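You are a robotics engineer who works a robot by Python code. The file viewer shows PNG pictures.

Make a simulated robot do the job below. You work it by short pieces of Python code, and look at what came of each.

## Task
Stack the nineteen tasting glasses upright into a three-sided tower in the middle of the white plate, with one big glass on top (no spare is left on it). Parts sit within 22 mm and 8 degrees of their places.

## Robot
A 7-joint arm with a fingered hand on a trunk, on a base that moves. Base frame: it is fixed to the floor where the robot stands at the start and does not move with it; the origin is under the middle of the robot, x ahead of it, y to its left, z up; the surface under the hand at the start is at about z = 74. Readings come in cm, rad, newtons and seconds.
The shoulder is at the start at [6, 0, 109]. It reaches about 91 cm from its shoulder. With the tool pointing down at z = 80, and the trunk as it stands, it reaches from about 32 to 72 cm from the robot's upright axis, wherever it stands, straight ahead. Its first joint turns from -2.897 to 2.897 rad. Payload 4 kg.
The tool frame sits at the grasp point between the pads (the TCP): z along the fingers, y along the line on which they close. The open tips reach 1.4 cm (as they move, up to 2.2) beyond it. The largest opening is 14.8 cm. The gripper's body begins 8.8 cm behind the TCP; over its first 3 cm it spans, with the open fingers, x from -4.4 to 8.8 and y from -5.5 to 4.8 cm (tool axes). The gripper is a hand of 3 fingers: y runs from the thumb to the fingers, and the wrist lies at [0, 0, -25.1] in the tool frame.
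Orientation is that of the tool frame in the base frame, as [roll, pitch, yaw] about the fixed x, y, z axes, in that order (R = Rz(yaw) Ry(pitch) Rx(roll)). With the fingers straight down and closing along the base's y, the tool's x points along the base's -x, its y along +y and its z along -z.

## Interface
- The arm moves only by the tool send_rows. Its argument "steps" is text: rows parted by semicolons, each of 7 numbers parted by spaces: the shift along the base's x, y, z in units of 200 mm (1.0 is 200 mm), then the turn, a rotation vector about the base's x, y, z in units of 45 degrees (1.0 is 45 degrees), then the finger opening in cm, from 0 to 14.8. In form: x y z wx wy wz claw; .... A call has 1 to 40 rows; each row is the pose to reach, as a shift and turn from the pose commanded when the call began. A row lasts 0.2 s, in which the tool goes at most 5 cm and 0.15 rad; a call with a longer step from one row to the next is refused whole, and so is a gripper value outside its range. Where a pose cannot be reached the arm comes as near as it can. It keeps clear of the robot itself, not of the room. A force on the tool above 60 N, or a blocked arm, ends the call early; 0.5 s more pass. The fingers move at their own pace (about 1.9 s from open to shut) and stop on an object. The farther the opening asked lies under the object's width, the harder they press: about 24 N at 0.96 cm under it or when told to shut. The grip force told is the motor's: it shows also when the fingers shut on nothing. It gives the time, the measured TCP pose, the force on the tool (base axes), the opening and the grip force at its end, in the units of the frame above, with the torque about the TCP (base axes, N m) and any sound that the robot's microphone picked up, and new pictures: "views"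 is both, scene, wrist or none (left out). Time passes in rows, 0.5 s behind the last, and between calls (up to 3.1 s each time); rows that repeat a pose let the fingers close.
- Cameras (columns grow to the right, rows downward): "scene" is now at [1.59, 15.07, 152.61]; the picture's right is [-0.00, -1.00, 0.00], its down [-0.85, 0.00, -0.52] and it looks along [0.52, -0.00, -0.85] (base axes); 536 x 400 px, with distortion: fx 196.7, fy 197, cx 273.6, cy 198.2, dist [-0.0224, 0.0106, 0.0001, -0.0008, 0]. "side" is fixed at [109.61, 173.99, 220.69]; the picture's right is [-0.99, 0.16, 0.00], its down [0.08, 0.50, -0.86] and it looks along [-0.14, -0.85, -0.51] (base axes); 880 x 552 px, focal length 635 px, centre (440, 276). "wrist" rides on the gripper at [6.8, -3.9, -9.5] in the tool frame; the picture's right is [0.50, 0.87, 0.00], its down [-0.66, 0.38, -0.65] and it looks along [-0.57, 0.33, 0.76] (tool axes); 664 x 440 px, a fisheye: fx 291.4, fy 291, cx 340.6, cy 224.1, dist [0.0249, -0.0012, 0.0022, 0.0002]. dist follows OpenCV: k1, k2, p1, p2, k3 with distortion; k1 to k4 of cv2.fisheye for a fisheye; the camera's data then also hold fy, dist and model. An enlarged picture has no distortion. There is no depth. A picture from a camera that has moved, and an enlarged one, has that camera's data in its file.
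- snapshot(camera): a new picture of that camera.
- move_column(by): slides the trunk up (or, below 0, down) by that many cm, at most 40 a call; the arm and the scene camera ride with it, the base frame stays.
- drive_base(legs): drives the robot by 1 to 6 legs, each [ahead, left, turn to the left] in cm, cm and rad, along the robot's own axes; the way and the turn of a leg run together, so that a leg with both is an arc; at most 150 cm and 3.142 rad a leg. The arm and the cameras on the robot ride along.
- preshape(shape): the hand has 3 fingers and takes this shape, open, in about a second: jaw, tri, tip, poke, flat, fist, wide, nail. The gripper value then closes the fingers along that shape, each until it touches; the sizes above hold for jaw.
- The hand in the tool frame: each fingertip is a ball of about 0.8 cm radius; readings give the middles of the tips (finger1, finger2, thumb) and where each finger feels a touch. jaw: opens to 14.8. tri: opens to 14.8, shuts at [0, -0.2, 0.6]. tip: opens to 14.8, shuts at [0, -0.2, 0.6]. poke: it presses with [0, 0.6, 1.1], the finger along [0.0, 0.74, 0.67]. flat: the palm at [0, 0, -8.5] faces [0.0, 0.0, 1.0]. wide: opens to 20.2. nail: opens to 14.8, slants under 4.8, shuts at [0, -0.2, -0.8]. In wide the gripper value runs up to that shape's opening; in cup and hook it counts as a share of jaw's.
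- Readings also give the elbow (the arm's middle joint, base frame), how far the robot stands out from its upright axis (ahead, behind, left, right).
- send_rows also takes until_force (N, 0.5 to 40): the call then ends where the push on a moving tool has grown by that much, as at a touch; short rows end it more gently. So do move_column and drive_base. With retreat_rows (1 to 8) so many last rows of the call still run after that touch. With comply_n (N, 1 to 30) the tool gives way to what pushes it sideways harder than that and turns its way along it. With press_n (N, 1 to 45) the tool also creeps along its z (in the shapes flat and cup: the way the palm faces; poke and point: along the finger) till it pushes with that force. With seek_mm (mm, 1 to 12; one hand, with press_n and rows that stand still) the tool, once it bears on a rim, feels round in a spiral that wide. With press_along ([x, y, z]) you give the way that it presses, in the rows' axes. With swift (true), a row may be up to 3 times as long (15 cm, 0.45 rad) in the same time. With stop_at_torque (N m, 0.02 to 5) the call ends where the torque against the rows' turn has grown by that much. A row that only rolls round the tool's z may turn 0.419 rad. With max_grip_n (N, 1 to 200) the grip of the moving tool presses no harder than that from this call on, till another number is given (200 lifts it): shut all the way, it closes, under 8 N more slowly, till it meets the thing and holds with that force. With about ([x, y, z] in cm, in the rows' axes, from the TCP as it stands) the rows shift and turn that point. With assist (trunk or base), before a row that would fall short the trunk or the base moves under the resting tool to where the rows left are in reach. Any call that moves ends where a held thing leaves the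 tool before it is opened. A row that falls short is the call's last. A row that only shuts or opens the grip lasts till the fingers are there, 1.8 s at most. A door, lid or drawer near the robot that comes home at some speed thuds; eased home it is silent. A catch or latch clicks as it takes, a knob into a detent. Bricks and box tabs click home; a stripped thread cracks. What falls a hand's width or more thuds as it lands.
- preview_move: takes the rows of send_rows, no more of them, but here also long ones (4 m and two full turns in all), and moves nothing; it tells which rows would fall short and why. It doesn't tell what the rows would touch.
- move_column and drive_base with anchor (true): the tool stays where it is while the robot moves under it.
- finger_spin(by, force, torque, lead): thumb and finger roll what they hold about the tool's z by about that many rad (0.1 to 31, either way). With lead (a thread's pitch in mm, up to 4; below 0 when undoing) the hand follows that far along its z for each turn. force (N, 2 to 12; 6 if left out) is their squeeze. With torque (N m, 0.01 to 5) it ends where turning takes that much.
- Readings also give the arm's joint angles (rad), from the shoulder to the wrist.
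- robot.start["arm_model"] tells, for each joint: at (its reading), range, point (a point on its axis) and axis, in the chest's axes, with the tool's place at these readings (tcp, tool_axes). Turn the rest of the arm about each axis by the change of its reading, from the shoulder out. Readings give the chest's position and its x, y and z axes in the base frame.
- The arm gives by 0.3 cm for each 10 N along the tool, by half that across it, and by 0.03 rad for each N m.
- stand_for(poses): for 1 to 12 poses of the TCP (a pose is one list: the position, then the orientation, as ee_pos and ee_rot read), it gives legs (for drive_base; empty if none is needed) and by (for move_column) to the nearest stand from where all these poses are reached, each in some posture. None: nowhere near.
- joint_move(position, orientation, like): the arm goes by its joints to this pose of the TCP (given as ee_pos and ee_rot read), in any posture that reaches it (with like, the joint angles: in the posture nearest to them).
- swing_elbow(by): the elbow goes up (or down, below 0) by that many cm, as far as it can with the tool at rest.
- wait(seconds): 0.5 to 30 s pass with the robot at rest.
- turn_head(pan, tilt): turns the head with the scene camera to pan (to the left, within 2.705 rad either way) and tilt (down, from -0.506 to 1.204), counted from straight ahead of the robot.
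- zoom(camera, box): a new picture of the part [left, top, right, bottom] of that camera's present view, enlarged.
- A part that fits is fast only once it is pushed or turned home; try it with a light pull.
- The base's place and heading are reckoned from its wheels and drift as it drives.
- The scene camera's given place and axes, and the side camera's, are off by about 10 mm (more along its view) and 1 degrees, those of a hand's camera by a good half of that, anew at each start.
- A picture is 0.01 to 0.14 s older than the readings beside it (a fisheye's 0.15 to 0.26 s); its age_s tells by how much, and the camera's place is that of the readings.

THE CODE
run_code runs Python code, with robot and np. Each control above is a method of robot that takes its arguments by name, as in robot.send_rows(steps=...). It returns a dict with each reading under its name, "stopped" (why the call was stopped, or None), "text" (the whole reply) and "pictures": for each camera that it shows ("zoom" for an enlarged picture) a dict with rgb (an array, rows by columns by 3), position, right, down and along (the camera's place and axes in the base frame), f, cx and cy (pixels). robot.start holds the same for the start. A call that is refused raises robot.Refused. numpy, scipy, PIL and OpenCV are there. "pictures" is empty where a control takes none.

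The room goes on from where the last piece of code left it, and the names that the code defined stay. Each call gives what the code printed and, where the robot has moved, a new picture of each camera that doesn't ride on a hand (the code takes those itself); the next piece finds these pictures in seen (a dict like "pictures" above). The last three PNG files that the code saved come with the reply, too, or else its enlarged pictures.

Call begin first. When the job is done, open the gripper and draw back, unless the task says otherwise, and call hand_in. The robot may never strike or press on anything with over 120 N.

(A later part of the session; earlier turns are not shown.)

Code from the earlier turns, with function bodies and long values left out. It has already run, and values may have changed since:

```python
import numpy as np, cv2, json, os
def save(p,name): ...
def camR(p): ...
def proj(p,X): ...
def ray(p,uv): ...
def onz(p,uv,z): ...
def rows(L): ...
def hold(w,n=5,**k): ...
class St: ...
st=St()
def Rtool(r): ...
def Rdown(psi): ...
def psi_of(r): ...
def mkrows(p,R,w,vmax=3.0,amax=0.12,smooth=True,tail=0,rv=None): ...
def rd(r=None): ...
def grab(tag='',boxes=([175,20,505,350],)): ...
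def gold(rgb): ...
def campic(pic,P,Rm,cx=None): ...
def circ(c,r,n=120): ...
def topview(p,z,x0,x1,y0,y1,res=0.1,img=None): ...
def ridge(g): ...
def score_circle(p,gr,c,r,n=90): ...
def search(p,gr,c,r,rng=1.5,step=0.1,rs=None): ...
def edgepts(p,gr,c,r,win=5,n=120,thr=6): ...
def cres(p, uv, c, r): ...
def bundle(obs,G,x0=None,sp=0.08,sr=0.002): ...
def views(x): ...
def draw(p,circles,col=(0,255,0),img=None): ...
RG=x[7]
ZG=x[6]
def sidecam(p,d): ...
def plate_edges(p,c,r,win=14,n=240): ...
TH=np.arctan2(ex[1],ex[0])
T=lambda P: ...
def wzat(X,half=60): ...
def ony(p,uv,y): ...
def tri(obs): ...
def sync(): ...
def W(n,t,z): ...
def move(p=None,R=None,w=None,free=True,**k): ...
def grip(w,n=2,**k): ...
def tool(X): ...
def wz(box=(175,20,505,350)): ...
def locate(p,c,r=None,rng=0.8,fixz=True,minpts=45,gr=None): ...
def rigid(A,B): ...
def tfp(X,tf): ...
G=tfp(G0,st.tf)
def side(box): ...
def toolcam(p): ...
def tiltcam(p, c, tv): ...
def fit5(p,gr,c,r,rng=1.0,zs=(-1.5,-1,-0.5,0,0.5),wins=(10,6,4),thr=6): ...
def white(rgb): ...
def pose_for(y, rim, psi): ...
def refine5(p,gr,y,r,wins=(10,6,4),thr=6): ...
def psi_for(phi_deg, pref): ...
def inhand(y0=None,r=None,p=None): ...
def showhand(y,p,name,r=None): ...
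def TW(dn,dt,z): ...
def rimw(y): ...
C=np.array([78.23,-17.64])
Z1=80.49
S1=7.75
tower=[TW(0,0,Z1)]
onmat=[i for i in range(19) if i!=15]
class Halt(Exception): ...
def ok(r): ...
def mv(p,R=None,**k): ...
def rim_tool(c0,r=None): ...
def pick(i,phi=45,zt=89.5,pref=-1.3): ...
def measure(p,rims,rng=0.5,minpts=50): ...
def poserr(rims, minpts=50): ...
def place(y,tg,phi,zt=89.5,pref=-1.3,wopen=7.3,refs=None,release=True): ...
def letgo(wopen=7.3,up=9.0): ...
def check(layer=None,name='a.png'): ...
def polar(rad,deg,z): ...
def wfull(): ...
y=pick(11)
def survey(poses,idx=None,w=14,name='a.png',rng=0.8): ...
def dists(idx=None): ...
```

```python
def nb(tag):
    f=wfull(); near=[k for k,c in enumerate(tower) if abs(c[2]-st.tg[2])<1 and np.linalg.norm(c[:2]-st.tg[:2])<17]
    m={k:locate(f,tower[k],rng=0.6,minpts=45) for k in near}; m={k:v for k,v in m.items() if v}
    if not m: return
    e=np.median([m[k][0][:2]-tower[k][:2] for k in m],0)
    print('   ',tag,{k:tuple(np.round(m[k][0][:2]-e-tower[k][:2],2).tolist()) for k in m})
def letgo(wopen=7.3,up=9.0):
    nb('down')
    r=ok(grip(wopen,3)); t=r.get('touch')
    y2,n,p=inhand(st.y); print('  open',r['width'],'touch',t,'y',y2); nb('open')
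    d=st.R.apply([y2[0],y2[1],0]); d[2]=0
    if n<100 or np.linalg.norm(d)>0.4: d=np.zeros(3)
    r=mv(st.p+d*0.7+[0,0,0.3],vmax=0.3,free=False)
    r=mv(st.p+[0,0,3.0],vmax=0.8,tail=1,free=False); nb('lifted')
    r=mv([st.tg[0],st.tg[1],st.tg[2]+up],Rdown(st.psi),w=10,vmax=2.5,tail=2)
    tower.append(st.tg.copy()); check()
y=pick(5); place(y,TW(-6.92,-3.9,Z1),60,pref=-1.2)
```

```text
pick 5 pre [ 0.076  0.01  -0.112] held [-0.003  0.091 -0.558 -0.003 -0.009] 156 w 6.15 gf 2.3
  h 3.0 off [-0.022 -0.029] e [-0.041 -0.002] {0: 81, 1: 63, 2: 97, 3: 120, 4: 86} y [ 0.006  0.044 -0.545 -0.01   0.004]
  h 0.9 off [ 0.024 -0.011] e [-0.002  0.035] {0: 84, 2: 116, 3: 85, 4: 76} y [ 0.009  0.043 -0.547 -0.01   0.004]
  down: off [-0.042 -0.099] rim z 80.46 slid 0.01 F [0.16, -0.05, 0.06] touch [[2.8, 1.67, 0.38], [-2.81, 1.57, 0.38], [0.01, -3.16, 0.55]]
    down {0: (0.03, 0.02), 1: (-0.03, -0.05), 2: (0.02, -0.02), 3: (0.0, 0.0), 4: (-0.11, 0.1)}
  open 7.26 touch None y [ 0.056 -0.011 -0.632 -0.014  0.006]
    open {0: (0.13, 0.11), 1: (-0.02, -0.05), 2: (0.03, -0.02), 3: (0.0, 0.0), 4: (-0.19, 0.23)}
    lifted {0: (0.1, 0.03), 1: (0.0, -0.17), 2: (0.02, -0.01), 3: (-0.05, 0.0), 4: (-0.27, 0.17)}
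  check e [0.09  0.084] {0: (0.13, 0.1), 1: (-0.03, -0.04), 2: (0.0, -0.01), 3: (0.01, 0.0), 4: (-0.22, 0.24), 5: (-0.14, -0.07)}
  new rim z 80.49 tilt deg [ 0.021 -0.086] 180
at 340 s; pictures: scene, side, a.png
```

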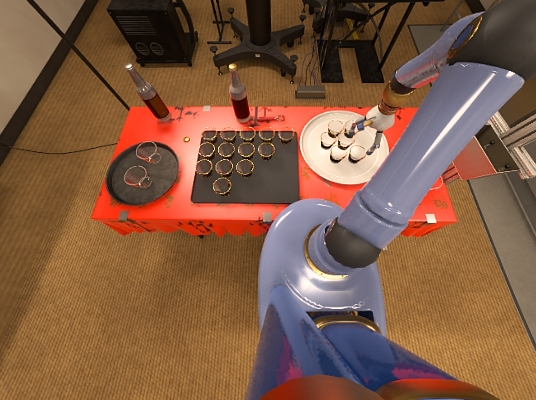

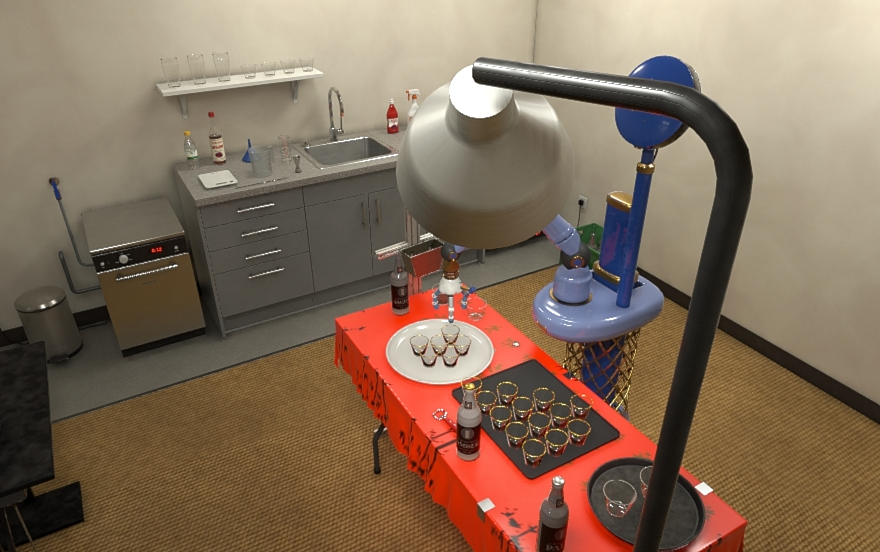

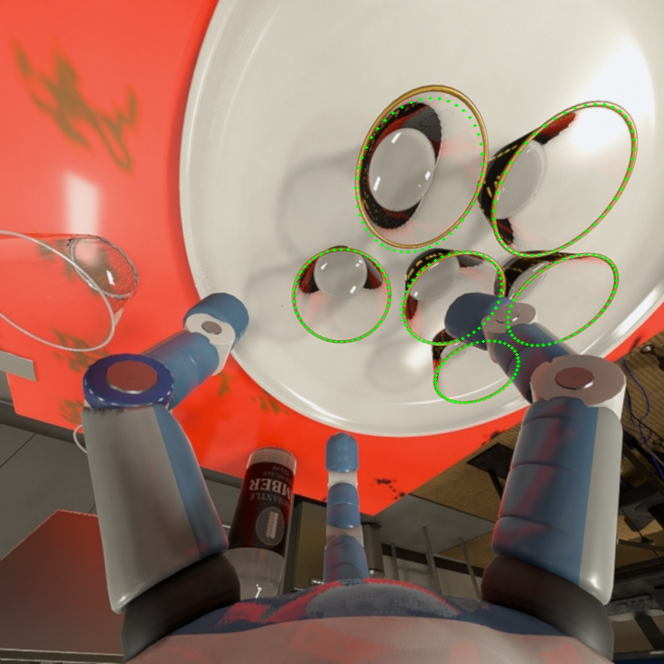

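```python
pp=survey([(-2,-3,95,-1.2),(0,0,95,-2.3)]); dists()
import inspect
def pick(i,phi=45,zt=89.5,pref=-1.3,dep=0.0):
    g=G[i]; psi=psi_for(phi,pref)
    if st.p[2]<zt-0.3: mv([st.p[0],st.p[1],zt],vmax=3)
    goyaw([g[0],g[1],max(zt,st.p[2])],Rdown(psi),psi,w=8.4,vmax=4.5,tail=1)
    mv([g[0],g[1],ZG+2.2],vmax=3,tail=2)
    y,n,p=rim_tool([0,0,2.2])
    if n<100 or np.hypot(y[0],y[1])>0.7: save(p,'err.png'); raise Halt('rim not found %s %s'%(y,n))
    mv(st.p+st.R.apply([y[0],y[1],y[2]+dep]),vmax=1.0,tail=2)
    y,n,p=rim_tool([0,0,-dep])
    if n>100 and (np.hypot(y[0],y[1])>0.1 or abs(y[2]+dep)>0.1):
        mv(st.p+st.R.apply([y[0],y[1],y[2]+dep]),vmax=1.0,tail=2); y,n,p=rim_tool([0,0,-dep])
    pre=y[:3].copy()
    r=ok(grip(5.0,4,max_grip_n=2))
    if not(5.9<r['width']<6.9): raise Halt('width %s'%r['width'])
    mv(st.p+[0,0,1.2],vmax=0.8,free=False)
    r=mv([st.p[0],st.p[1],zt],vmax=2.5,tail=1)
    onmat.remove(i)
    y,n,p=inhand(np.r_[0,0,-0.1,0,0])
    print('pick',i,'pre',pre,'held',y,n,'w',r['width'],'gf',r['gripper_force'])
    if n<100 or np.hypot(y[3],y[4])>0.15: showhand(y,p,'err.png'); raise Halt('bad hold')
    return y
def cur_psi():
    M=st.R.as_matrix(); a=np.arctan2(-M[1,0],-M[0,0]); q=st.r['joint angles']
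    est=-1.68-q[6]-q[0]+q[2]+st.r['robot x, y, heading'][2]
    return a+2*np.pi*np.round((est-a)/(2*np.pi))
def goyaw(P,R,psi,**k):
    a=cur_psi()
    if abs(psi-a)>2.6:
        k2=dict(k); k2['tail']=0
        mv((st.p+np.array(P))/2,Rdown((a+psi)/2),**k2)
    return mv(P,R,**k)
def psi_thumb(deg,lo=-4.5):
    a=np.radians(deg)+TH+np.pi/2
    return (a-lo)%(2*np.pi)+lo
def place(y,tg,psi,zt=89.5,wopen=7.3,refs=None,release=True):
    refs=tower if refs is None else refs
    P,R=pose_for(y,[tg[0],tg[1],zt],psi); goyaw(P,R,psi,vmax=3,tail=1); print('  q',st.r['joint angles'])
    corr=np.zeros(2)
    for h,v in ((3.0,2.0),(1.6,1.0)):
        y,n,p=inhand(y)
        if n<100 or np.hypot(y[3],y[4])>0.15: showhand(y,p,'err.png'); raise Halt('bad hold')
        P,R=pose_for(y,np.r_[tg[:2]+corr,tg[2]+h],psi); mv(P,R,vmax=v,tail=2)
        y,n,p=inhand(y); e,f,m=poserr(refs)
        cur=f['P']+f['Rm']@y[:3]
        if e is None: e=np.zeros(2)
        if np.linalg.norm(e)>0.4: save(f,'err.png'); raise Halt('map off %s'%e)
        off=cur[:2]-e-tg[:2]      # held rim relative to its place
        corr=(st.p+st.R.apply(y[:3]))[:2]-0.7*off-tg[:2]
        print('  h',h,'off',off,'e',e,len(m),'y',y)
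    P,R=pose_for(y,np.r_[tg[:2]+corr,tg[2]-0.06],psi); r=mv(P,R,vmax=0.35,tail=4,free=False)
    y1,n,p=inhand(y); e,f,m=poserr(refs); e=np.zeros(2) if e is None else e
    cur=f['P']+f['Rm']@y1[:3]
    print('  down: off',cur[:2]-e-tg[:2],'rim z %.2f'%cur[2],'slid %.2f'%(y[2]-y1[2]),'F',r.get('mean force'))
    st.y=y1; st.psi=psi; st.tg=np.array(tg); st.f=f
    if release: letgo(wopen)
print(cur_psi(),[psi_thumb(a) for a in (0,60,120,180,240,300)])
y=pick(18); place(y,TW(0.05,-7.85,Z1),psi_thumb(60))
```

```text
0 moved [0.192 0.159] at [0.096 0.038] views 2
1 moved [0.026 0.032] at [ 6.755 -3.715] views 2
2 moved [0.046 0.031] at [6.87  3.875] views 2
3 moved [0.046 0.037] at [0.264 7.949] views 2
4 moved [-0.155  0.285] at [-6.912  4.363] views 2
5 moved [0.082 0.072] at [-6.973 -3.878] views 2
{(0, 1): 7.64, (0, 2): 7.79, (0, 3): 7.91, (0, 4): 8.23, (0, 5): 8.08, (1, 2): 7.59, (2, 3): 7.76, (3, 4): 8.02, (4, 5): 8.24}
-2.299659345696431 [np.float64(-4.3473259957333275), np.float64(-3.30012844453673), np.float64(-2.2529308933401317), np.float64(-1.2057333421435352), np.float64(-0.15853579094693693), np.float64(0.8886617602496614)]
pick 18 pre [ 0.101 -0.009 -0.021] held [ 0.023  0.02  -0.544  0.008  0.013] 156 w 6.3 gf 1.4
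  q [0.302, 0.803, -0.223, 1.438, 0.19, 0.932, 1.534]
  h 3.0 off [-0.065 -0.017] e [0.022 0.017] 5 y [-0.047  0.026 -0.5   -0.001  0.006]
  h 1.6 off [0.018 0.03 ] e [ 0.08  -0.016] 5 y [-0.019  0.033 -0.5    0.008 -0.001]
  down: off [ 0.084 -0.144] rim z 80.54 slid 0.13 F [0.1, -0.23, 0.14]
    down {0: (0.0, 0.0), 1: (0.01, -0.04), 2: (0.0, -0.01), 3: (-0.02, 0.03), 5: (-0.01, 0.0)}
  open 7.23 touch None y [ 0.019  0.07  -0.611  0.022 -0.001]
    open {0: (0.0, -0.01), 1: (0.05, 0.0), 2: (0.0, -0.02), 3: (-0.01, 0.02), 5: (-0.05, 0.01)}
    lifted {0: (0.0, 0.0), 1: (0.07, -0.1), 2: (0.08, 0.03), 3: (-0.08, 0.24), 5: (-0.27, -0.1)}
  check e [0.087 0.022] {0: (0.0, -0.01), 1: (0.07, 0.0), 2: (0.0, 0.0), 3: (-0.02, 0.04), 5: (-0.09, -0.02), 6: (0.12, -0.15)}
  new rim z 80.54 tilt deg [0.294 0.27 ] 180
at 373 s; pictures: scene, side, a.png
```

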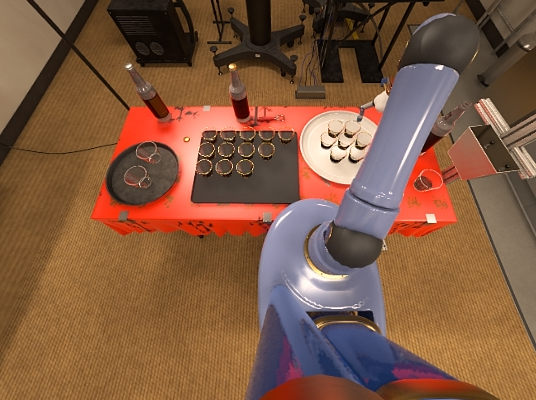

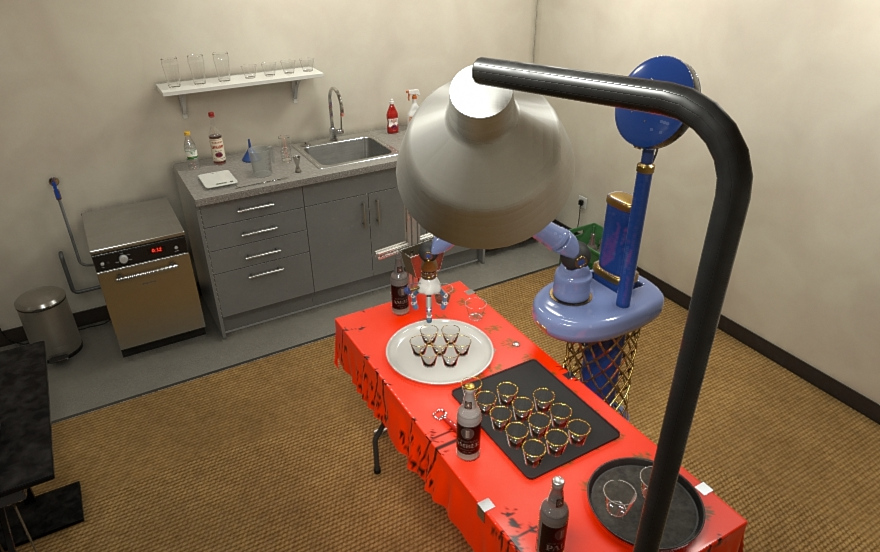

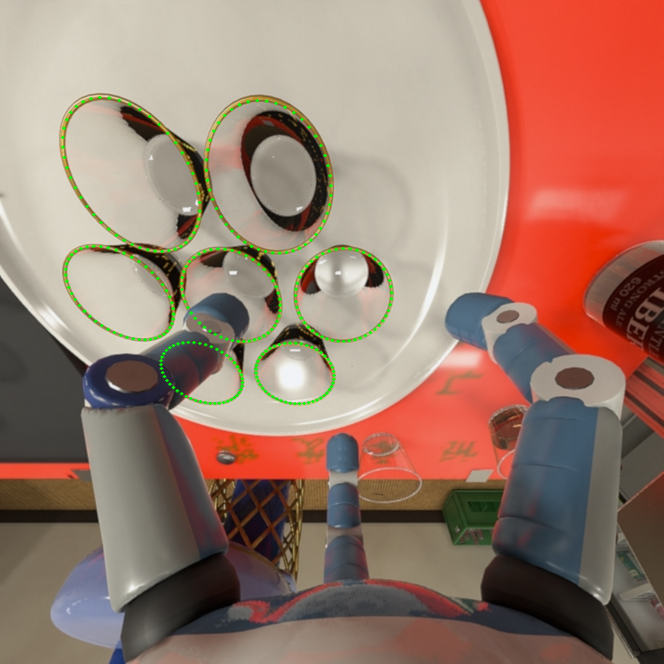

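```python
pp=survey([(0,-2,95,-2.3),(0,0,95,-1.0)]); dists()
def apex(a,b,d,z):
    A=tower[a][:2];B=tower[b][:2]; m=(A+B)/2; u=(B-A)/np.linalg.norm(B-A); nrm=np.array([-u[1],u[0]])
    if nrm@(m-C)<0: nrm=-nrm
    c=m+nrm*np.sqrt(d*d-np.linalg.norm(B-A)**2/4); print('apex',T(c-C)[0],np.linalg.norm(c-C)); return np.r_[c,z]
y=pick(12,dep=0.08); place(y,apex(1,6,7.72,Z1),psi_thumb(120))
y=pick(6,dep=0.08); place(y,apex(2,3,7.72,Z1),psi_thumb(240))
```

```text
0 moved [0.003 0.004] at [0.1   0.041] views 2
1 moved [0.071 0.032] at [ 6.832 -3.71 ] views 2
2 moved [0.022 0.008] at [6.893 3.875] views 2
3 moved [0.01  0.031] at [0.285 7.974] views 2
4 moved [-0.022  0.017] at [-6.927  4.387] views 2
5 moved [-0.065 -0.002] at [-7.034 -3.856] views 2
6 moved [-0.006  0.045] at [ 0.116 -7.984] views 2
{(0, 1): 7.71, (0, 2): 7.8, (0, 3): 7.94, (0, 4): 8.26, (0, 5): 8.13, (0, 6): 8.03, (1, 2): 7.59, (1, 6): 7.96, (2, 3): 7.78, (3, 4): 8.05, (4, 5): 8.24, (5, 6): 8.26}
pick 12 pre [-0.082 -0.049 -0.111] held [ 0.037  0.089 -0.141  0.024 -0.018] 143 w 6.38 gf 1.9
apex [  7.026 -11.428] 13.41473705659712
  q [0.483, 0.997, 0.065, 1.026, -0.063, 1.089, 0.639]
  h 3.0 off [-0.024  0.031] e [ 0.061 -0.014] 5 y [ 0.033  0.103 -0.155  0.027 -0.031]
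  h 1.6 off [-0.031 -0.054] e [0.064 0.029] 5 y [ 0.034  0.101 -0.156  0.027 -0.03 ]
  down: off [0.07  0.081] rim z 80.53 slid 0.07 F [-0.13, 0.11, 1.56]
    down {0: (0.0, 0.01), 1: (-0.01, -0.01), 5: (0.03, 0.03), 6: (-0.0, -0.01)}
  open 7.2 touch None y [ 0.029  0.085 -0.284  0.026 -0.028]
    open {0: (0.0, -0.0), 1: (-0.02, 0.12), 5: (-0.0, 0.0), 6: (0.0, -0.03)}
    lifted {0: (-0.0, 0.01), 1: (0.0, 0.11), 5: (-0.04, -0.01), 6: (0.02, -0.05)}
  check e [-0.068  0.018] {0: (0.0, 0.0), 1: (-0.0, 0.15), 5: (-0.01, -0.0), 6: (0.03, -0.01), 7: (0.06, 0.1)}
  new rim z 80.47 tilt deg [-0.117  0.375] 180
pick 6 pre [ 0.008 -0.014 -0.123] held [ 0.001  0.092 -0.077  0.002 -0.   ] 149 w 6.43 gf 1.8
apex [ 7.105 11.592] 13.596311268215775
  q [0.407, 0.911, 0.564, 1.339, -0.51, 1.035, -0.791]
  h 3.0 off [ 0.052 -0.023] e [-0.079  0.05 ] 6 y [-0.034  0.123  0.015 -0.01  -0.007]
  h 1.6 off [-0.073 -0.047] e [-0.006  0.093] 6 y [ 0.055  0.113 -0.081  0.009 -0.006]
  down: off [0.047 0.016] rim z 80.46 slid 0.02 F [-0.04, -0.05, 1.0]
    down {0: (0.02, 0.01), 1: (-0.02, 0.16), 2: (-0.01, -0.01), 3: (0.01, -0.02)}
  open 7.28 touch None y [-0.012  0.099 -0.059 -0.009 -0.009]
    open {0: (0.01, 0.01), 1: (-0.03, 0.16), 2: (0.05, -0.12), 3: (-0.01, -0.01)}
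    lifted {0: (-0.02, -0.02), 1: (0.0, 0.1), 2: (0.07, -0.1), 3: (-0.0, 0.02)}
  check e [0.033 0.013] {0: (0.01, 0.0), 1: (-0.04, 0.17), 2: (0.05, -0.13), 3: (0.0, -0.04), 7: (-0.03, 0.03), 8: (0.01, -0.02)}
  new rim z 80.41 tilt deg [-0.03  -0.071] 180
at 432 s; pictures: scene, side, a.png
```

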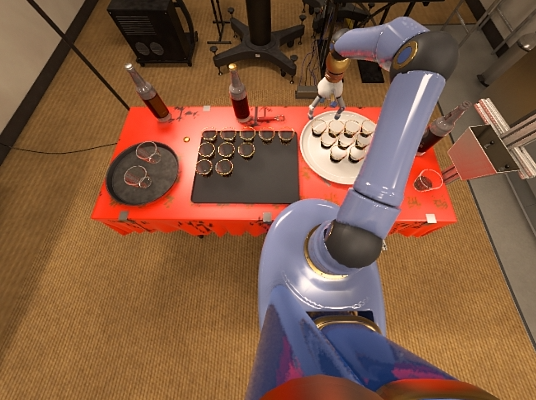

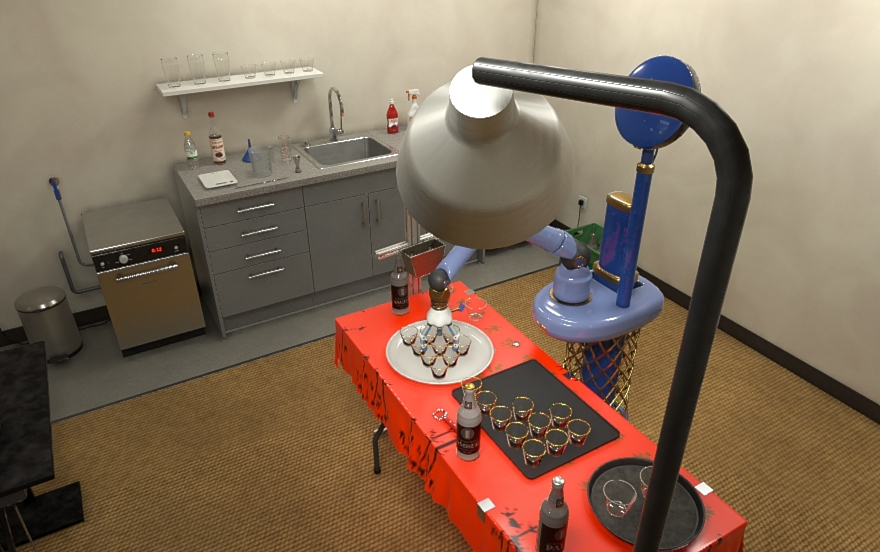

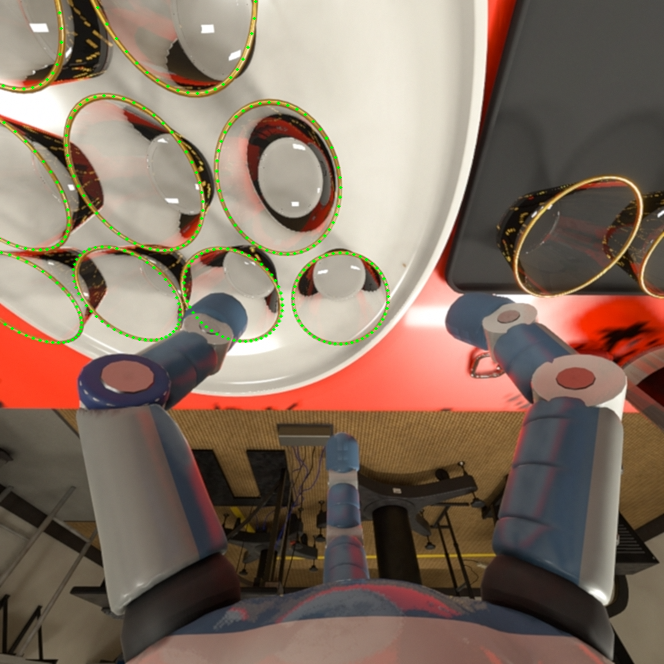

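```python
y=pick(0,dep=0.08)
tg=apex(4,5,7.8,Z1); psi=psi_thumb(0)
mv(np.r_[tg[:2]+W(0,6,0)[:2],90],Rdown(-3.0),vmax=3,tail=1)
P=np.r_[tg[:2],89.5]; rv=np.array([0,0,psi+3.0])
L=mkrows(P,None,st.w,rv=rv)+[list((np.r_[tg[:2],80.4]-st.p)/20)+list(rv/(np.pi/4))+[st.w]]
print(robot.preview_move(steps=rows(L))['text']); print(st.r['joint angles'],st.r.get("joints allow a turn about the tool's z of"))
```

```text
pick 0 pre [ 0.129  0.109 -0.03 ] held [-0.027  0.055 -0.027 -0.017  0.019] 149 w 6.39 gf 1.7
apex [-13.602   0.352] 13.606324420628427
every row is in reach
fingertips at the last pose, as now bent (base frame): [[64.8, -26.2, 79.8], [62.3, -19.6, 79.8], [69.1, -20.7, 79.8]]
[0.162, 0.368, -0.105, 2.187, 0.079, 0.586, 1.482] [2.443, -5.585]
at 446 s; pictures: scene, side, 482_zoom.png, 484_zoom.png, 488_zoom.png
```

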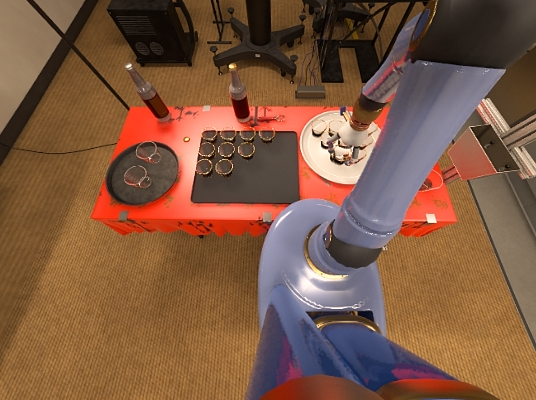

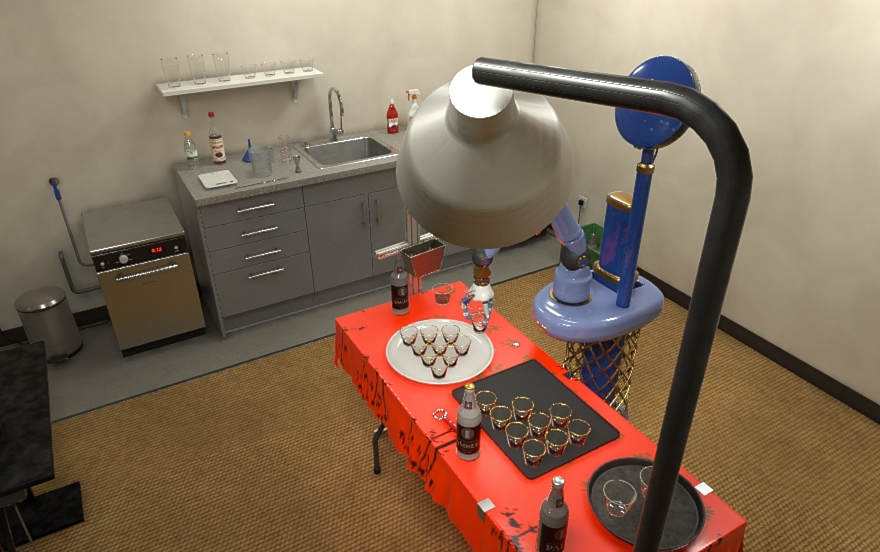

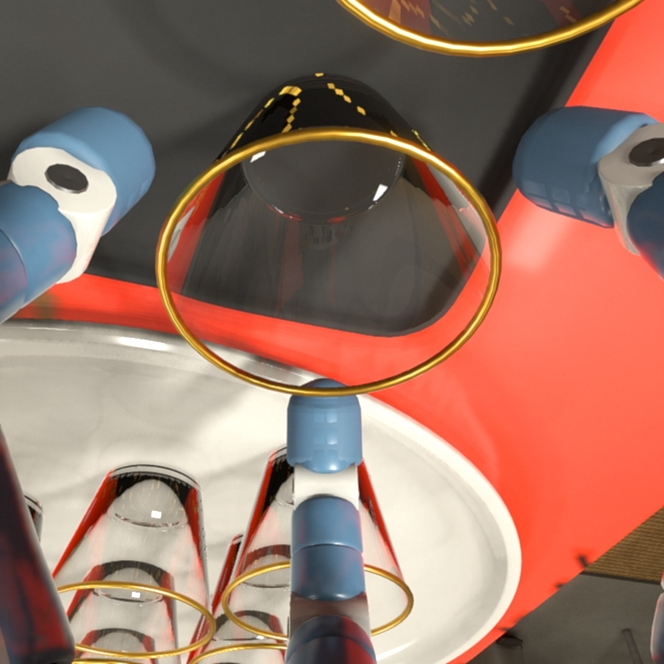

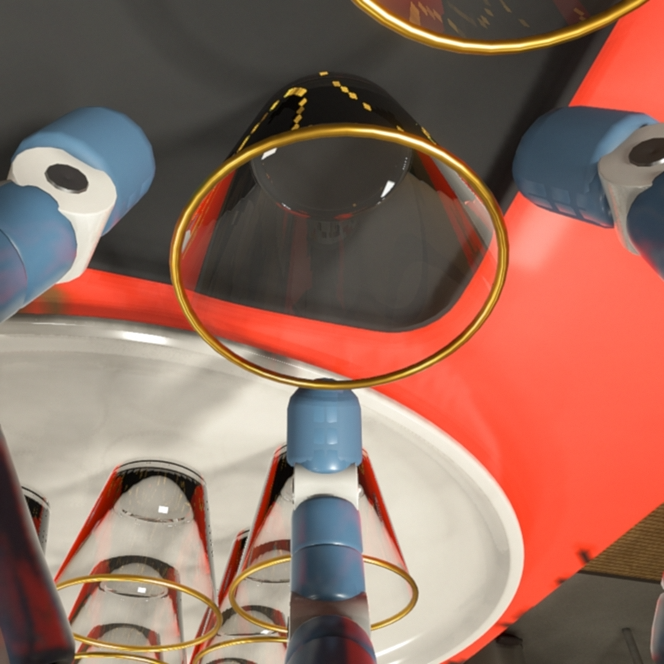

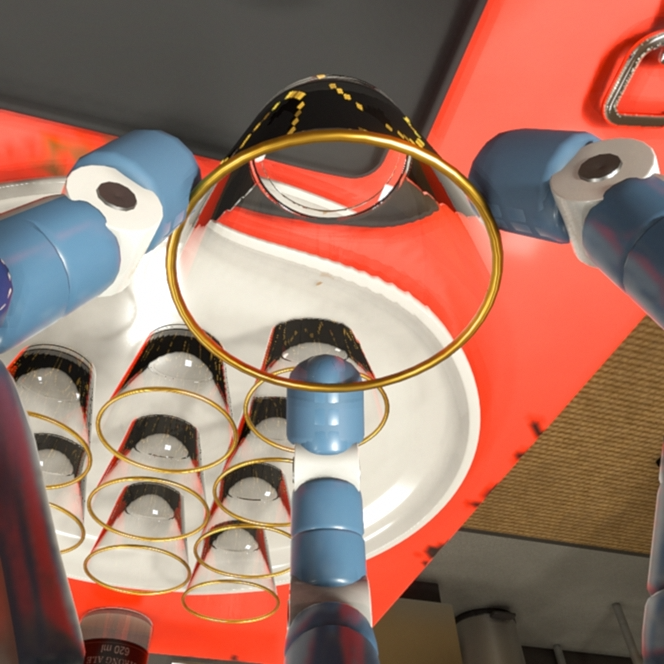

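```python
place(y,tg,psi)
mv(TW(-8,0,95),Rdown(-3.0),vmax=3,tail=1)
pp=survey([(-4,0,97,-2.3),(0,-3,97,-1.2),(0,3,97,-0.2),(2,0,97,-3.2)]); dists()
z=side([385,305,495,390]); save(draw(z,[(c,RG) for c in tower]),'b.png')
```

```text
q [0.073, 0.445, -0.398, 2.129, 0.326, 0.616, 2.456]
  h 3.0 off [-0.012  0.035] e [ 0.036 -0.062] 6 y [ 0.009  0.045 -0.07  -0.007  0.014]
  h 1.6 off [0.13  0.151] e [-0.063 -0.105] 6 y [ 0.005  0.049 -0.063 -0.006  0.013]
  down: off [ 0.037 -0.074] rim z 80.43 slid -0.01 F [0.21, -0.11, 0.04]
    down {0: (-0.03, -0.01), 3: (-0.05, -0.1), 4: (0.04, 0.01), 5: (0.03, 0.02)}
  open 7.26 touch None y [-0.     0.043 -0.045 -0.008  0.008]
    open {0: (-0.03, -0.01), 3: (-0.06, -0.1), 4: (0.04, 0.01), 5: (0.03, 0.01)}
    lifted {0: (-0.0, -0.0), 3: (-0.02, -0.05), 4: (0.0, 0.01), 5: (0.0, 0.0)}
  check e [-0.07  -0.014] {0: (-0.0, 0.01), 3: (-0.02, -0.07), 4: (0.06, 0.0), 5: (0.06, 0.05), 8: (0.0, -0.04), 9: (0.14, -0.12)}
  new rim z 80.40 tilt deg [0.175 0.081] 180
0 moved [-0.022 -0.054] at [ 0.06  -0.002] views 4
1 moved [-0.051  0.1  ] at [ 6.82  -3.598] views 4
2 moved [ 0.039 -0.182] at [6.865 3.692] views 4
3 moved [-0.031 -0.072] at [0.231 7.918] views 4
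4 moved [-0.013 -0.061] at [-6.961  4.334] views 4
5 moved [-0.012 -0.052] at [-7.064 -3.901] views 4
6 moved [-0.015 -0.052] at [ 0.084 -8.027] views 4
7 moved [-0.046 -0.048] at [  7.062 -11.382] views 4
8 moved [-0.016 -0.035] at [ 7.084 11.546] views 3
9 moved [-0.1   -0.079] at [-13.631   0.155] views 4
{(0, 1): 7.66, (0, 2): 7.74, (0, 3): 7.92, (0, 4): 8.25, (0, 5): 8.12, (0, 6): 8.03, (1, 2): 7.29, (1, 6): 8.06, (1, 7): 7.79, (2, 3): 7.87, (2, 8): 7.86, (3, 4): 8.04, (3, 8): 7.75, (4, 5): 8.24, (4, 9): 7.87, (5, 6): 8.25, (5, 9): 7.72, (6, 7): 7.74}
at 478 s; pictures: scene, side, a.png, b.png
```

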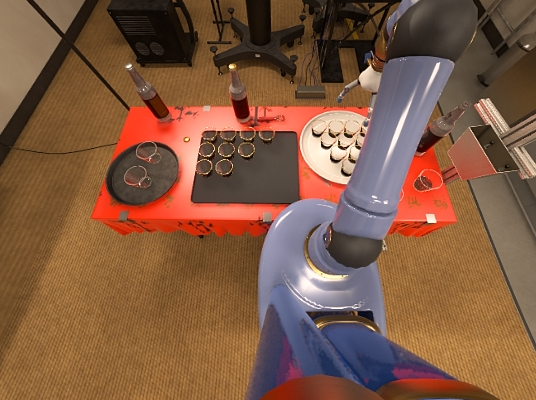

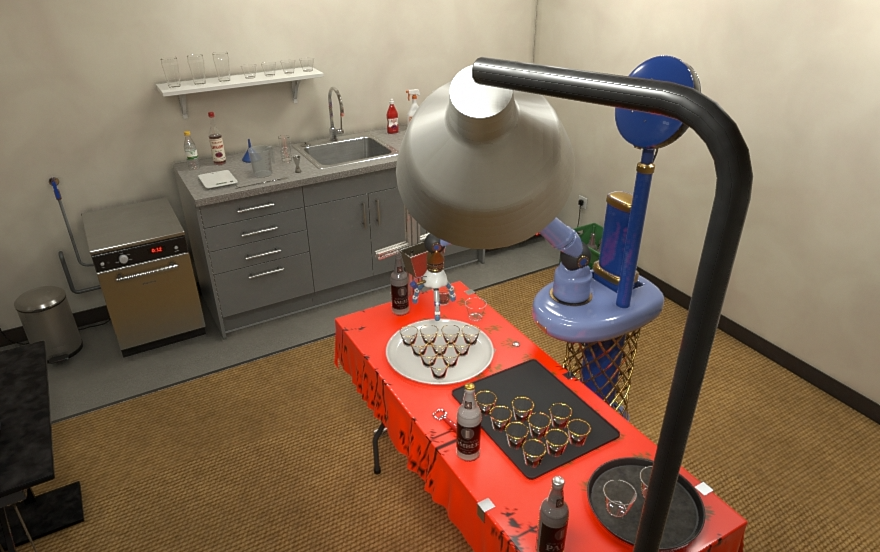

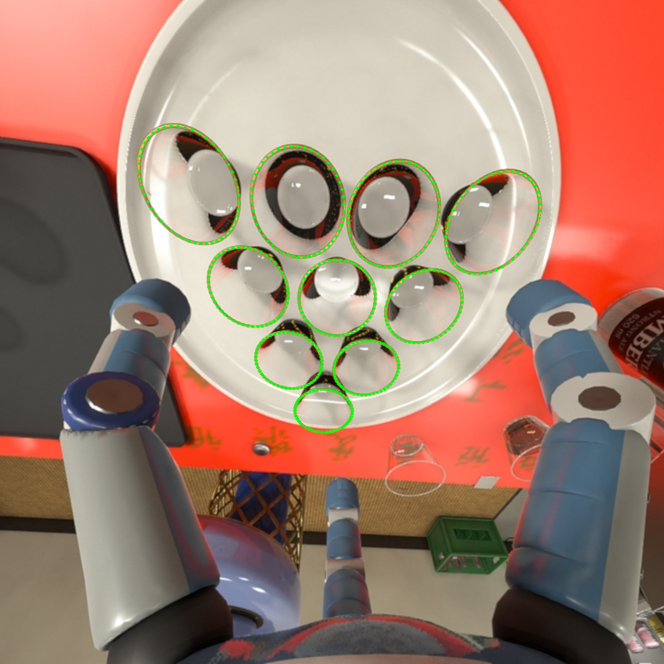

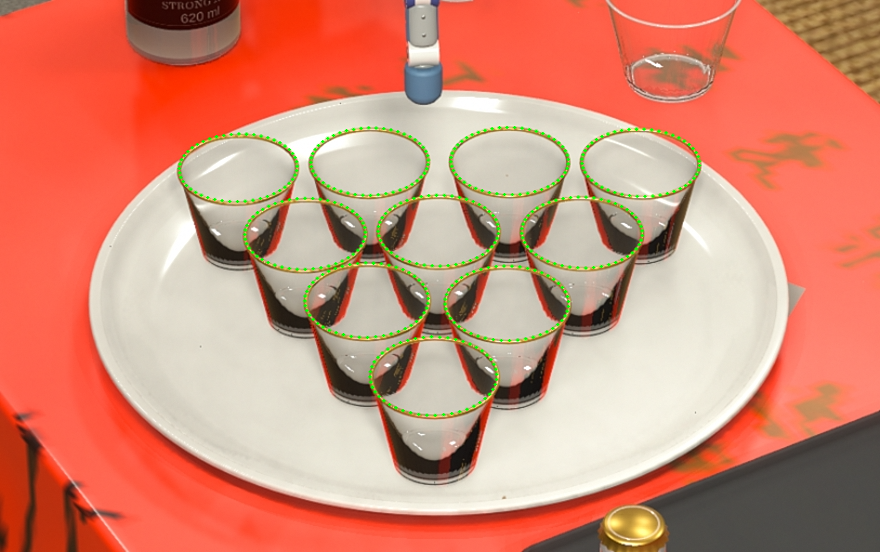

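```python
def circum(ids):
    P=np.array([tower[k][:2] for k in ids]); A=2*(P[1:]-P[0]); b=(P[1:]**2).sum(1)-(P[0]**2).sum()
    c=np.linalg.solve(A,b); return c,np.linalg.norm(c-P[0])
SUP={'m0':(0,1,2),'m120':(0,3,4),'m240':(0,5,6),'c60':(2,3,8),'c300':(1,6,7),'c180':(4,5,9)}
for k,v in SUP.items():
    c,rr=circum(v); print(k,T(c-C)[0],round(rr,2),T(np.mean([tower[j][:2] for j in v],0)-C)[0])
L2={'m120':(-2.25,4.08),'m240':(-2.32,-3.98),'m0':(4.6,0.03),'c60':(4.75,7.98),'c300':(4.68,-7.93),'c180':(-9.22,0.2)}
y=pick(13,dep=0.08,zt=92)
place(y,TW(*L2['m120'],86.85),-1.73,zt=92,release=False)
def zrel(y):
    # height of the held rim above the lower rims, from one picture
    f=wz((130,0,550,380)); zs=[]
    for c in tower:
        if abs(c[2]-zrel.z)>1: continue
        o=locate(f,c,rng=0.4,fixz=False,minpts=95)
        if o: zs.append(o[0][2])
    cur=f['P']+f['Rm']@y[:3]
    return round(cur[2],2),np.round(zs,2)
zrel.z=Z1
y=st.y
for i in range(6):
    r=mv(st.p+[0,0,-0.1],vmax=0.1,smooth=False,tail=7,free=False)
    y1,n,p=inhand(y); print(r['mean force'],y1,zrel(y1))
    if r['mean force'][2]>0.45 or y1[2]<y[2]-0.06: break
st.y=y1; showhand(y1,p,'a.png'); z=side([405,305,485,380]); save(z,'b.png')
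```

```text
m0 [4.43  0.062] 4.37 [4.582 0.031]
m120 [-2.311  4.011] 4.66 [-2.223  4.084]
m240 [-2.369 -4.022] 4.7 [-2.307 -3.977]
c60 [4.743 7.681] 4.52 [4.727 7.719]
c300 [ 4.602 -7.563] 4.54 [ 4.655 -7.669]
c180 [-9.041  0.242] 4.59 [-9.218  0.196]
pick 13 pre [ 0.012 -0.07  -0.109] held [-0.004  0.029 -0.182  0.013  0.008] 146 w 6.32 gf 2.1
  q [0.358, 0.585, 0.162, 1.735, -0.133, 0.824, 0.408]
  h 3.0 off [ 0.079 -0.12 ] e [-0.051  0.121] 7 y [-0.033  0.042 -0.125  0.004 -0.009]
  h 1.6 off [-0.016  0.175] e [0.009 0.024] 8 y [-0.017  0.045 -0.143  0.008 -0.007]
  down: off [-0.015 -0.115] rim z 86.81 slid 0.01 F [0.15, 0.02, -0.07]
[-0.02, 0.2, 0.14] [-0.011  0.041 -0.156  0.01  -0.005] (np.float64(86.66), array([80.44, 80.43, 80.42]))
[0.2, 0.12, -0.08] [-0.011  0.04  -0.157  0.01  -0.005] (np.float64(86.62), array([80.53, 80.53, 80.5 ]))
[0.12, 0.1, 0.98] [ 0.001  0.033 -0.227  0.014  0.001] (np.float64(86.55), array([80.49, 80.48, 80.46]))
at 506 s; pictures: scene, side, a.png, b.png
```

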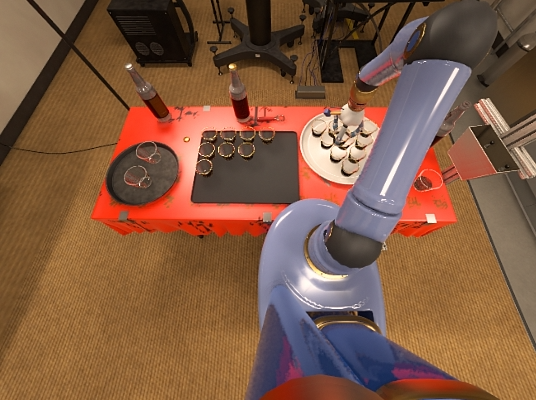

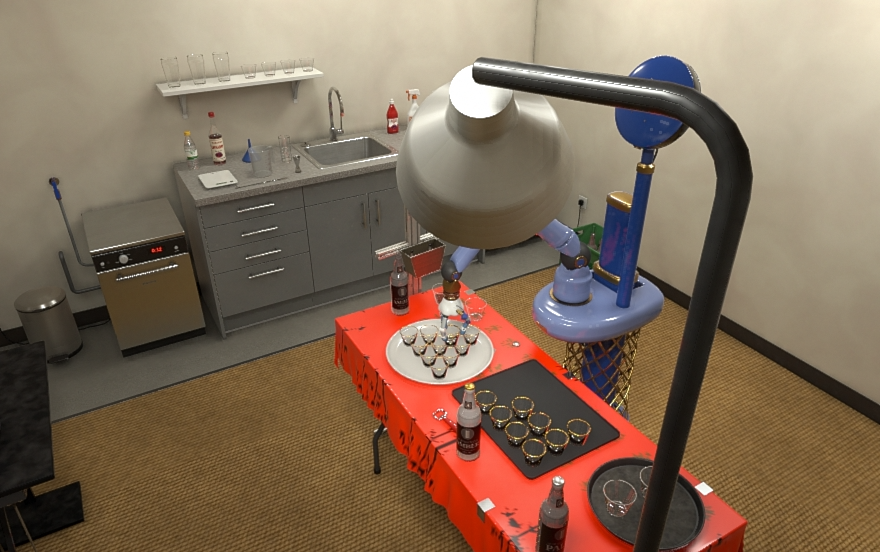

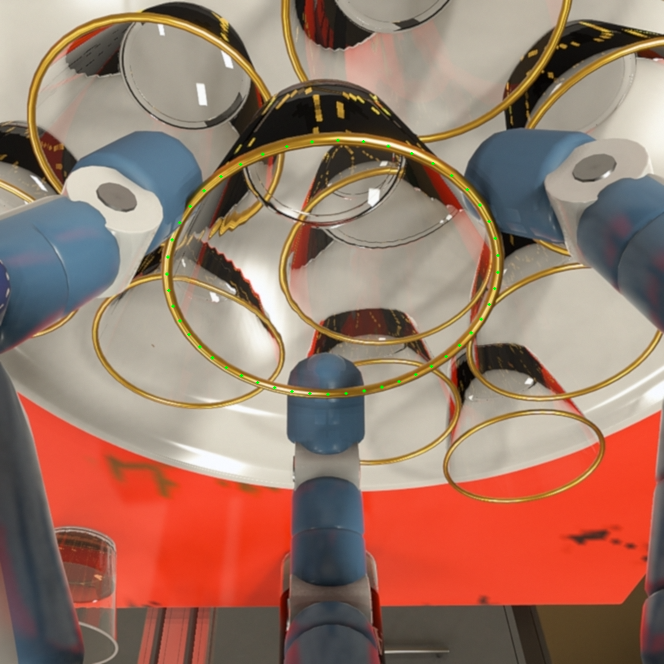

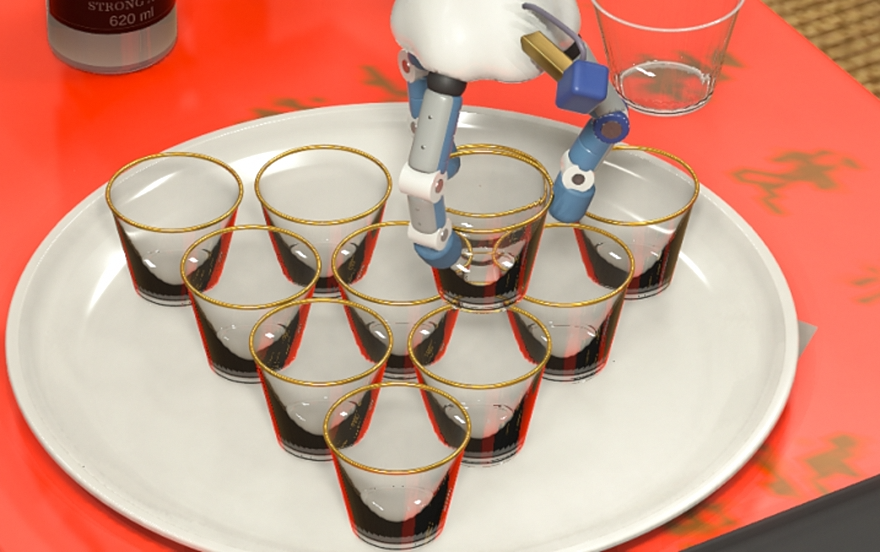

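```python
Z2=86.55; st.tg[2]=Z2
letgo(8.0)
z=side([405,305,485,380]); save(z,'b.png')
```

```text
open 7.92 touch None y [ 0.006  0.027 -0.267  0.01  -0.003]
  check e [-0.073  0.   ] {0: (0.01, -0.01), 1: (0.02, 0.04), 2: (-0.0, 0.03), 3: (0.0, 0.01), 4: (-0.01, -0.03), 5: (-0.01, -0.07), 6: (0.03, -0.02), 7: (0.04, 0.01), 8: (-0.0, 0.04), 9: (-0.04, -0.06), 10: (0.04, -0.03)}
  new rim z 86.56 tilt deg [-0.584 -0.475] 176
at 511 s; pictures: scene, side, a.png, b.png
```

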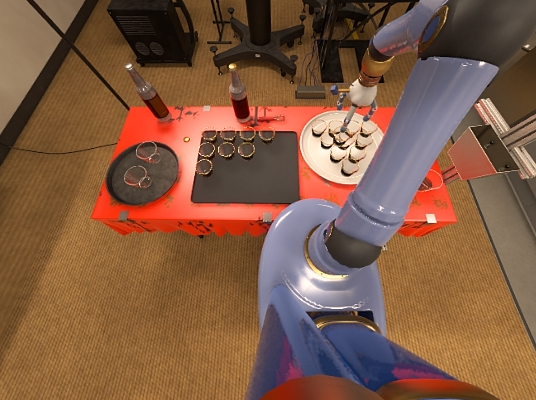

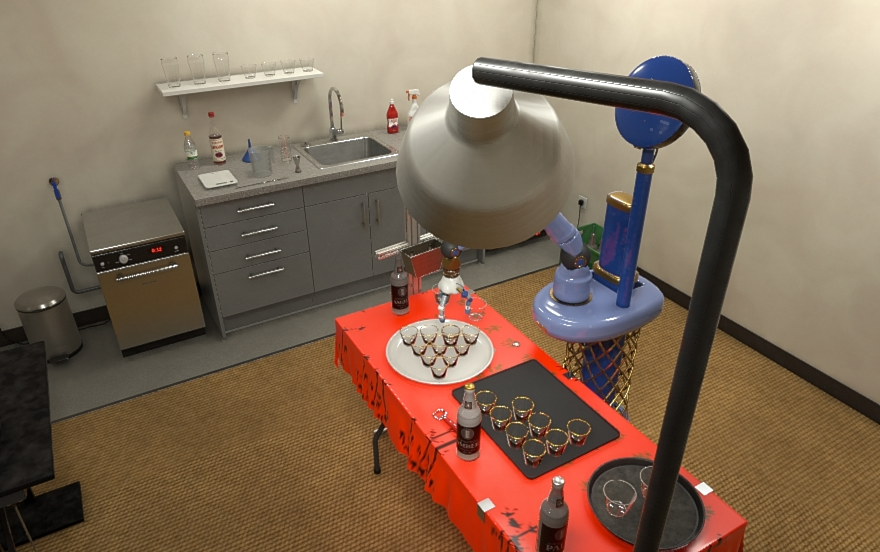

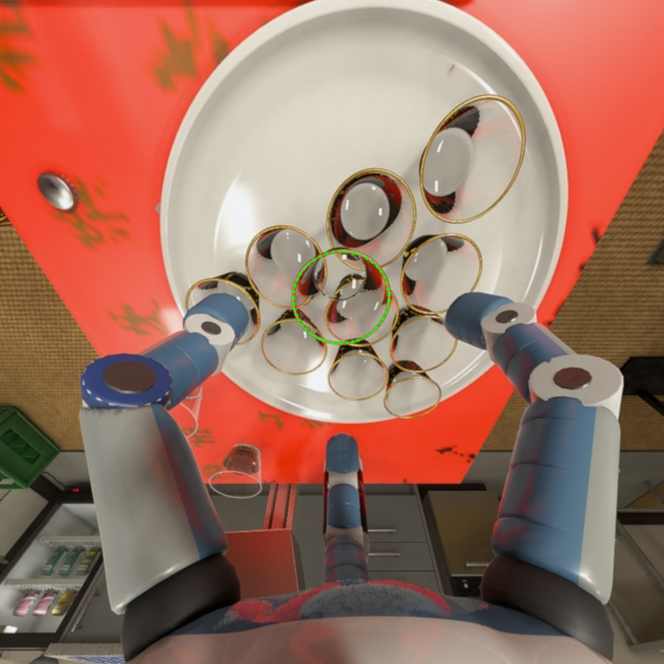

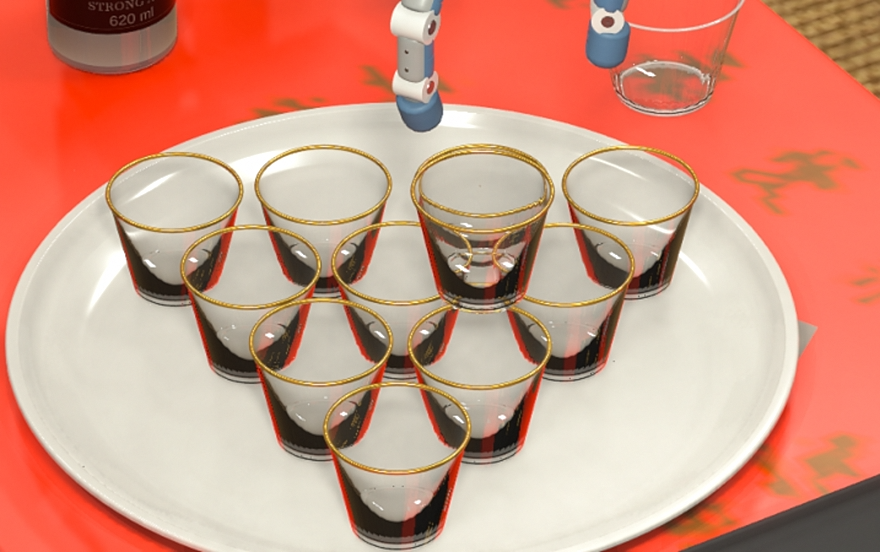

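```python
y=pick(7,dep=0.08,zt=95); place(y,TW(*L2['m240'],Z2+0.02),-1.73,zt=95,wopen=7.9)
y=pick(1,dep=0.08,zt=95); place(y,TW(4.68,0.03,Z2+0.02),psi_thumb(180),zt=95,wopen=7.3)
z=side([405,300,485,380]); save(z,'b.png')
```

```text
pick 7 pre [ 0.026  0.029 -0.013] held [-0.012  0.043 -0.094 -0.001  0.01 ] 141 w 6.44 gf 2.0
  q [0.52, 0.599, 0.171, 1.597, -0.127, 0.956, 0.237]
  h 3.0 off [ 0.027 -0.003] e [0.009 0.025] 7 y [-0.017  0.077 -0.066 -0.003  0.007]
  h 1.6 off [ 0.003 -0.098] e [-0.038  0.059] 9 y [-0.015  0.076 -0.062 -0.003  0.007]
  down: off [0.042 0.051] rim z 86.49 slid -0.01 F [0.18, -0.19, -0.18]
    down {10: (0.0, 0.0)}
  open 7.87 touch None y [ 0.021  0.042 -0.097  0.001  0.008]
    open {10: (0.0, 0.0)}
    lifted {10: (0.0, 0.0)}
  check e [0.091 0.06 ] {0: (-0.0, 0.01), 1: (-0.01, 0.02), 2: (-0.01, 0.0), 3: (0.02, -0.02), 4: (0.02, -0.01), 5: (0.01, -0.0), 6: (-0.02, 0.01), 7: (-0.02, 0.04), 9: (0.0, -0.03), 10: (0.01, -0.01), 11: (-0.04, 0.12)}
  new rim z 86.46 tilt deg [-0.33  -0.323] 180
pick 1 pre [ 0.045  0.022 -0.178] held [-0.021  0.02  -0.166 -0.013  0.008] 149 w 6.32 gf 2.6
  q [0.459, 0.77, 0.298, 1.316, -0.244, 1.098, -0.11]
  h 3.0 off [ 0.038 -0.056] e [-0.06  0.13] 10 y [ 0.01   0.021 -0.172 -0.009  0.007]
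  h 1.6 off [0.093 0.006] e [-0.131  0.103] 10 y [ 0.012  0.021 -0.17  -0.008  0.006]
  down: off [-0.093 -0.021] rim z 86.57 slid 0.02 F [0.16, 0.16, 0.49]
    down {10: (0.01, -0.0), 11: (-0.01, 0.0)}
  open 7.3 touch None y [ 0.031  0.009 -0.259 -0.003  0.014]
    open {10: (0.01, -0.0), 11: (-0.01, 0.0)}
    lifted {10: (-0.0, -0.0), 11: (0.0, 0.0)}
  check e [-0.027  0.18 ] {0: (0.0, 0.02), 2: (-0.01, 0.02), 3: (-0.0, -0.0), 4: (0.0, -0.02), 5: (0.02, -0.02), 6: (0.0, 0.0), 7: (0.01, 0.01), 8: (-0.01, 0.02), 9: (0.01, -0.04), 10: (-0.02, -0.01), 11: (-0.01, 0.0), 12: (-0.15, -0.06)}
  new rim z 86.56 tilt deg [-0.481 -0.373] 162
at 565 s; pictures: scene, side, a.png, b.png
```

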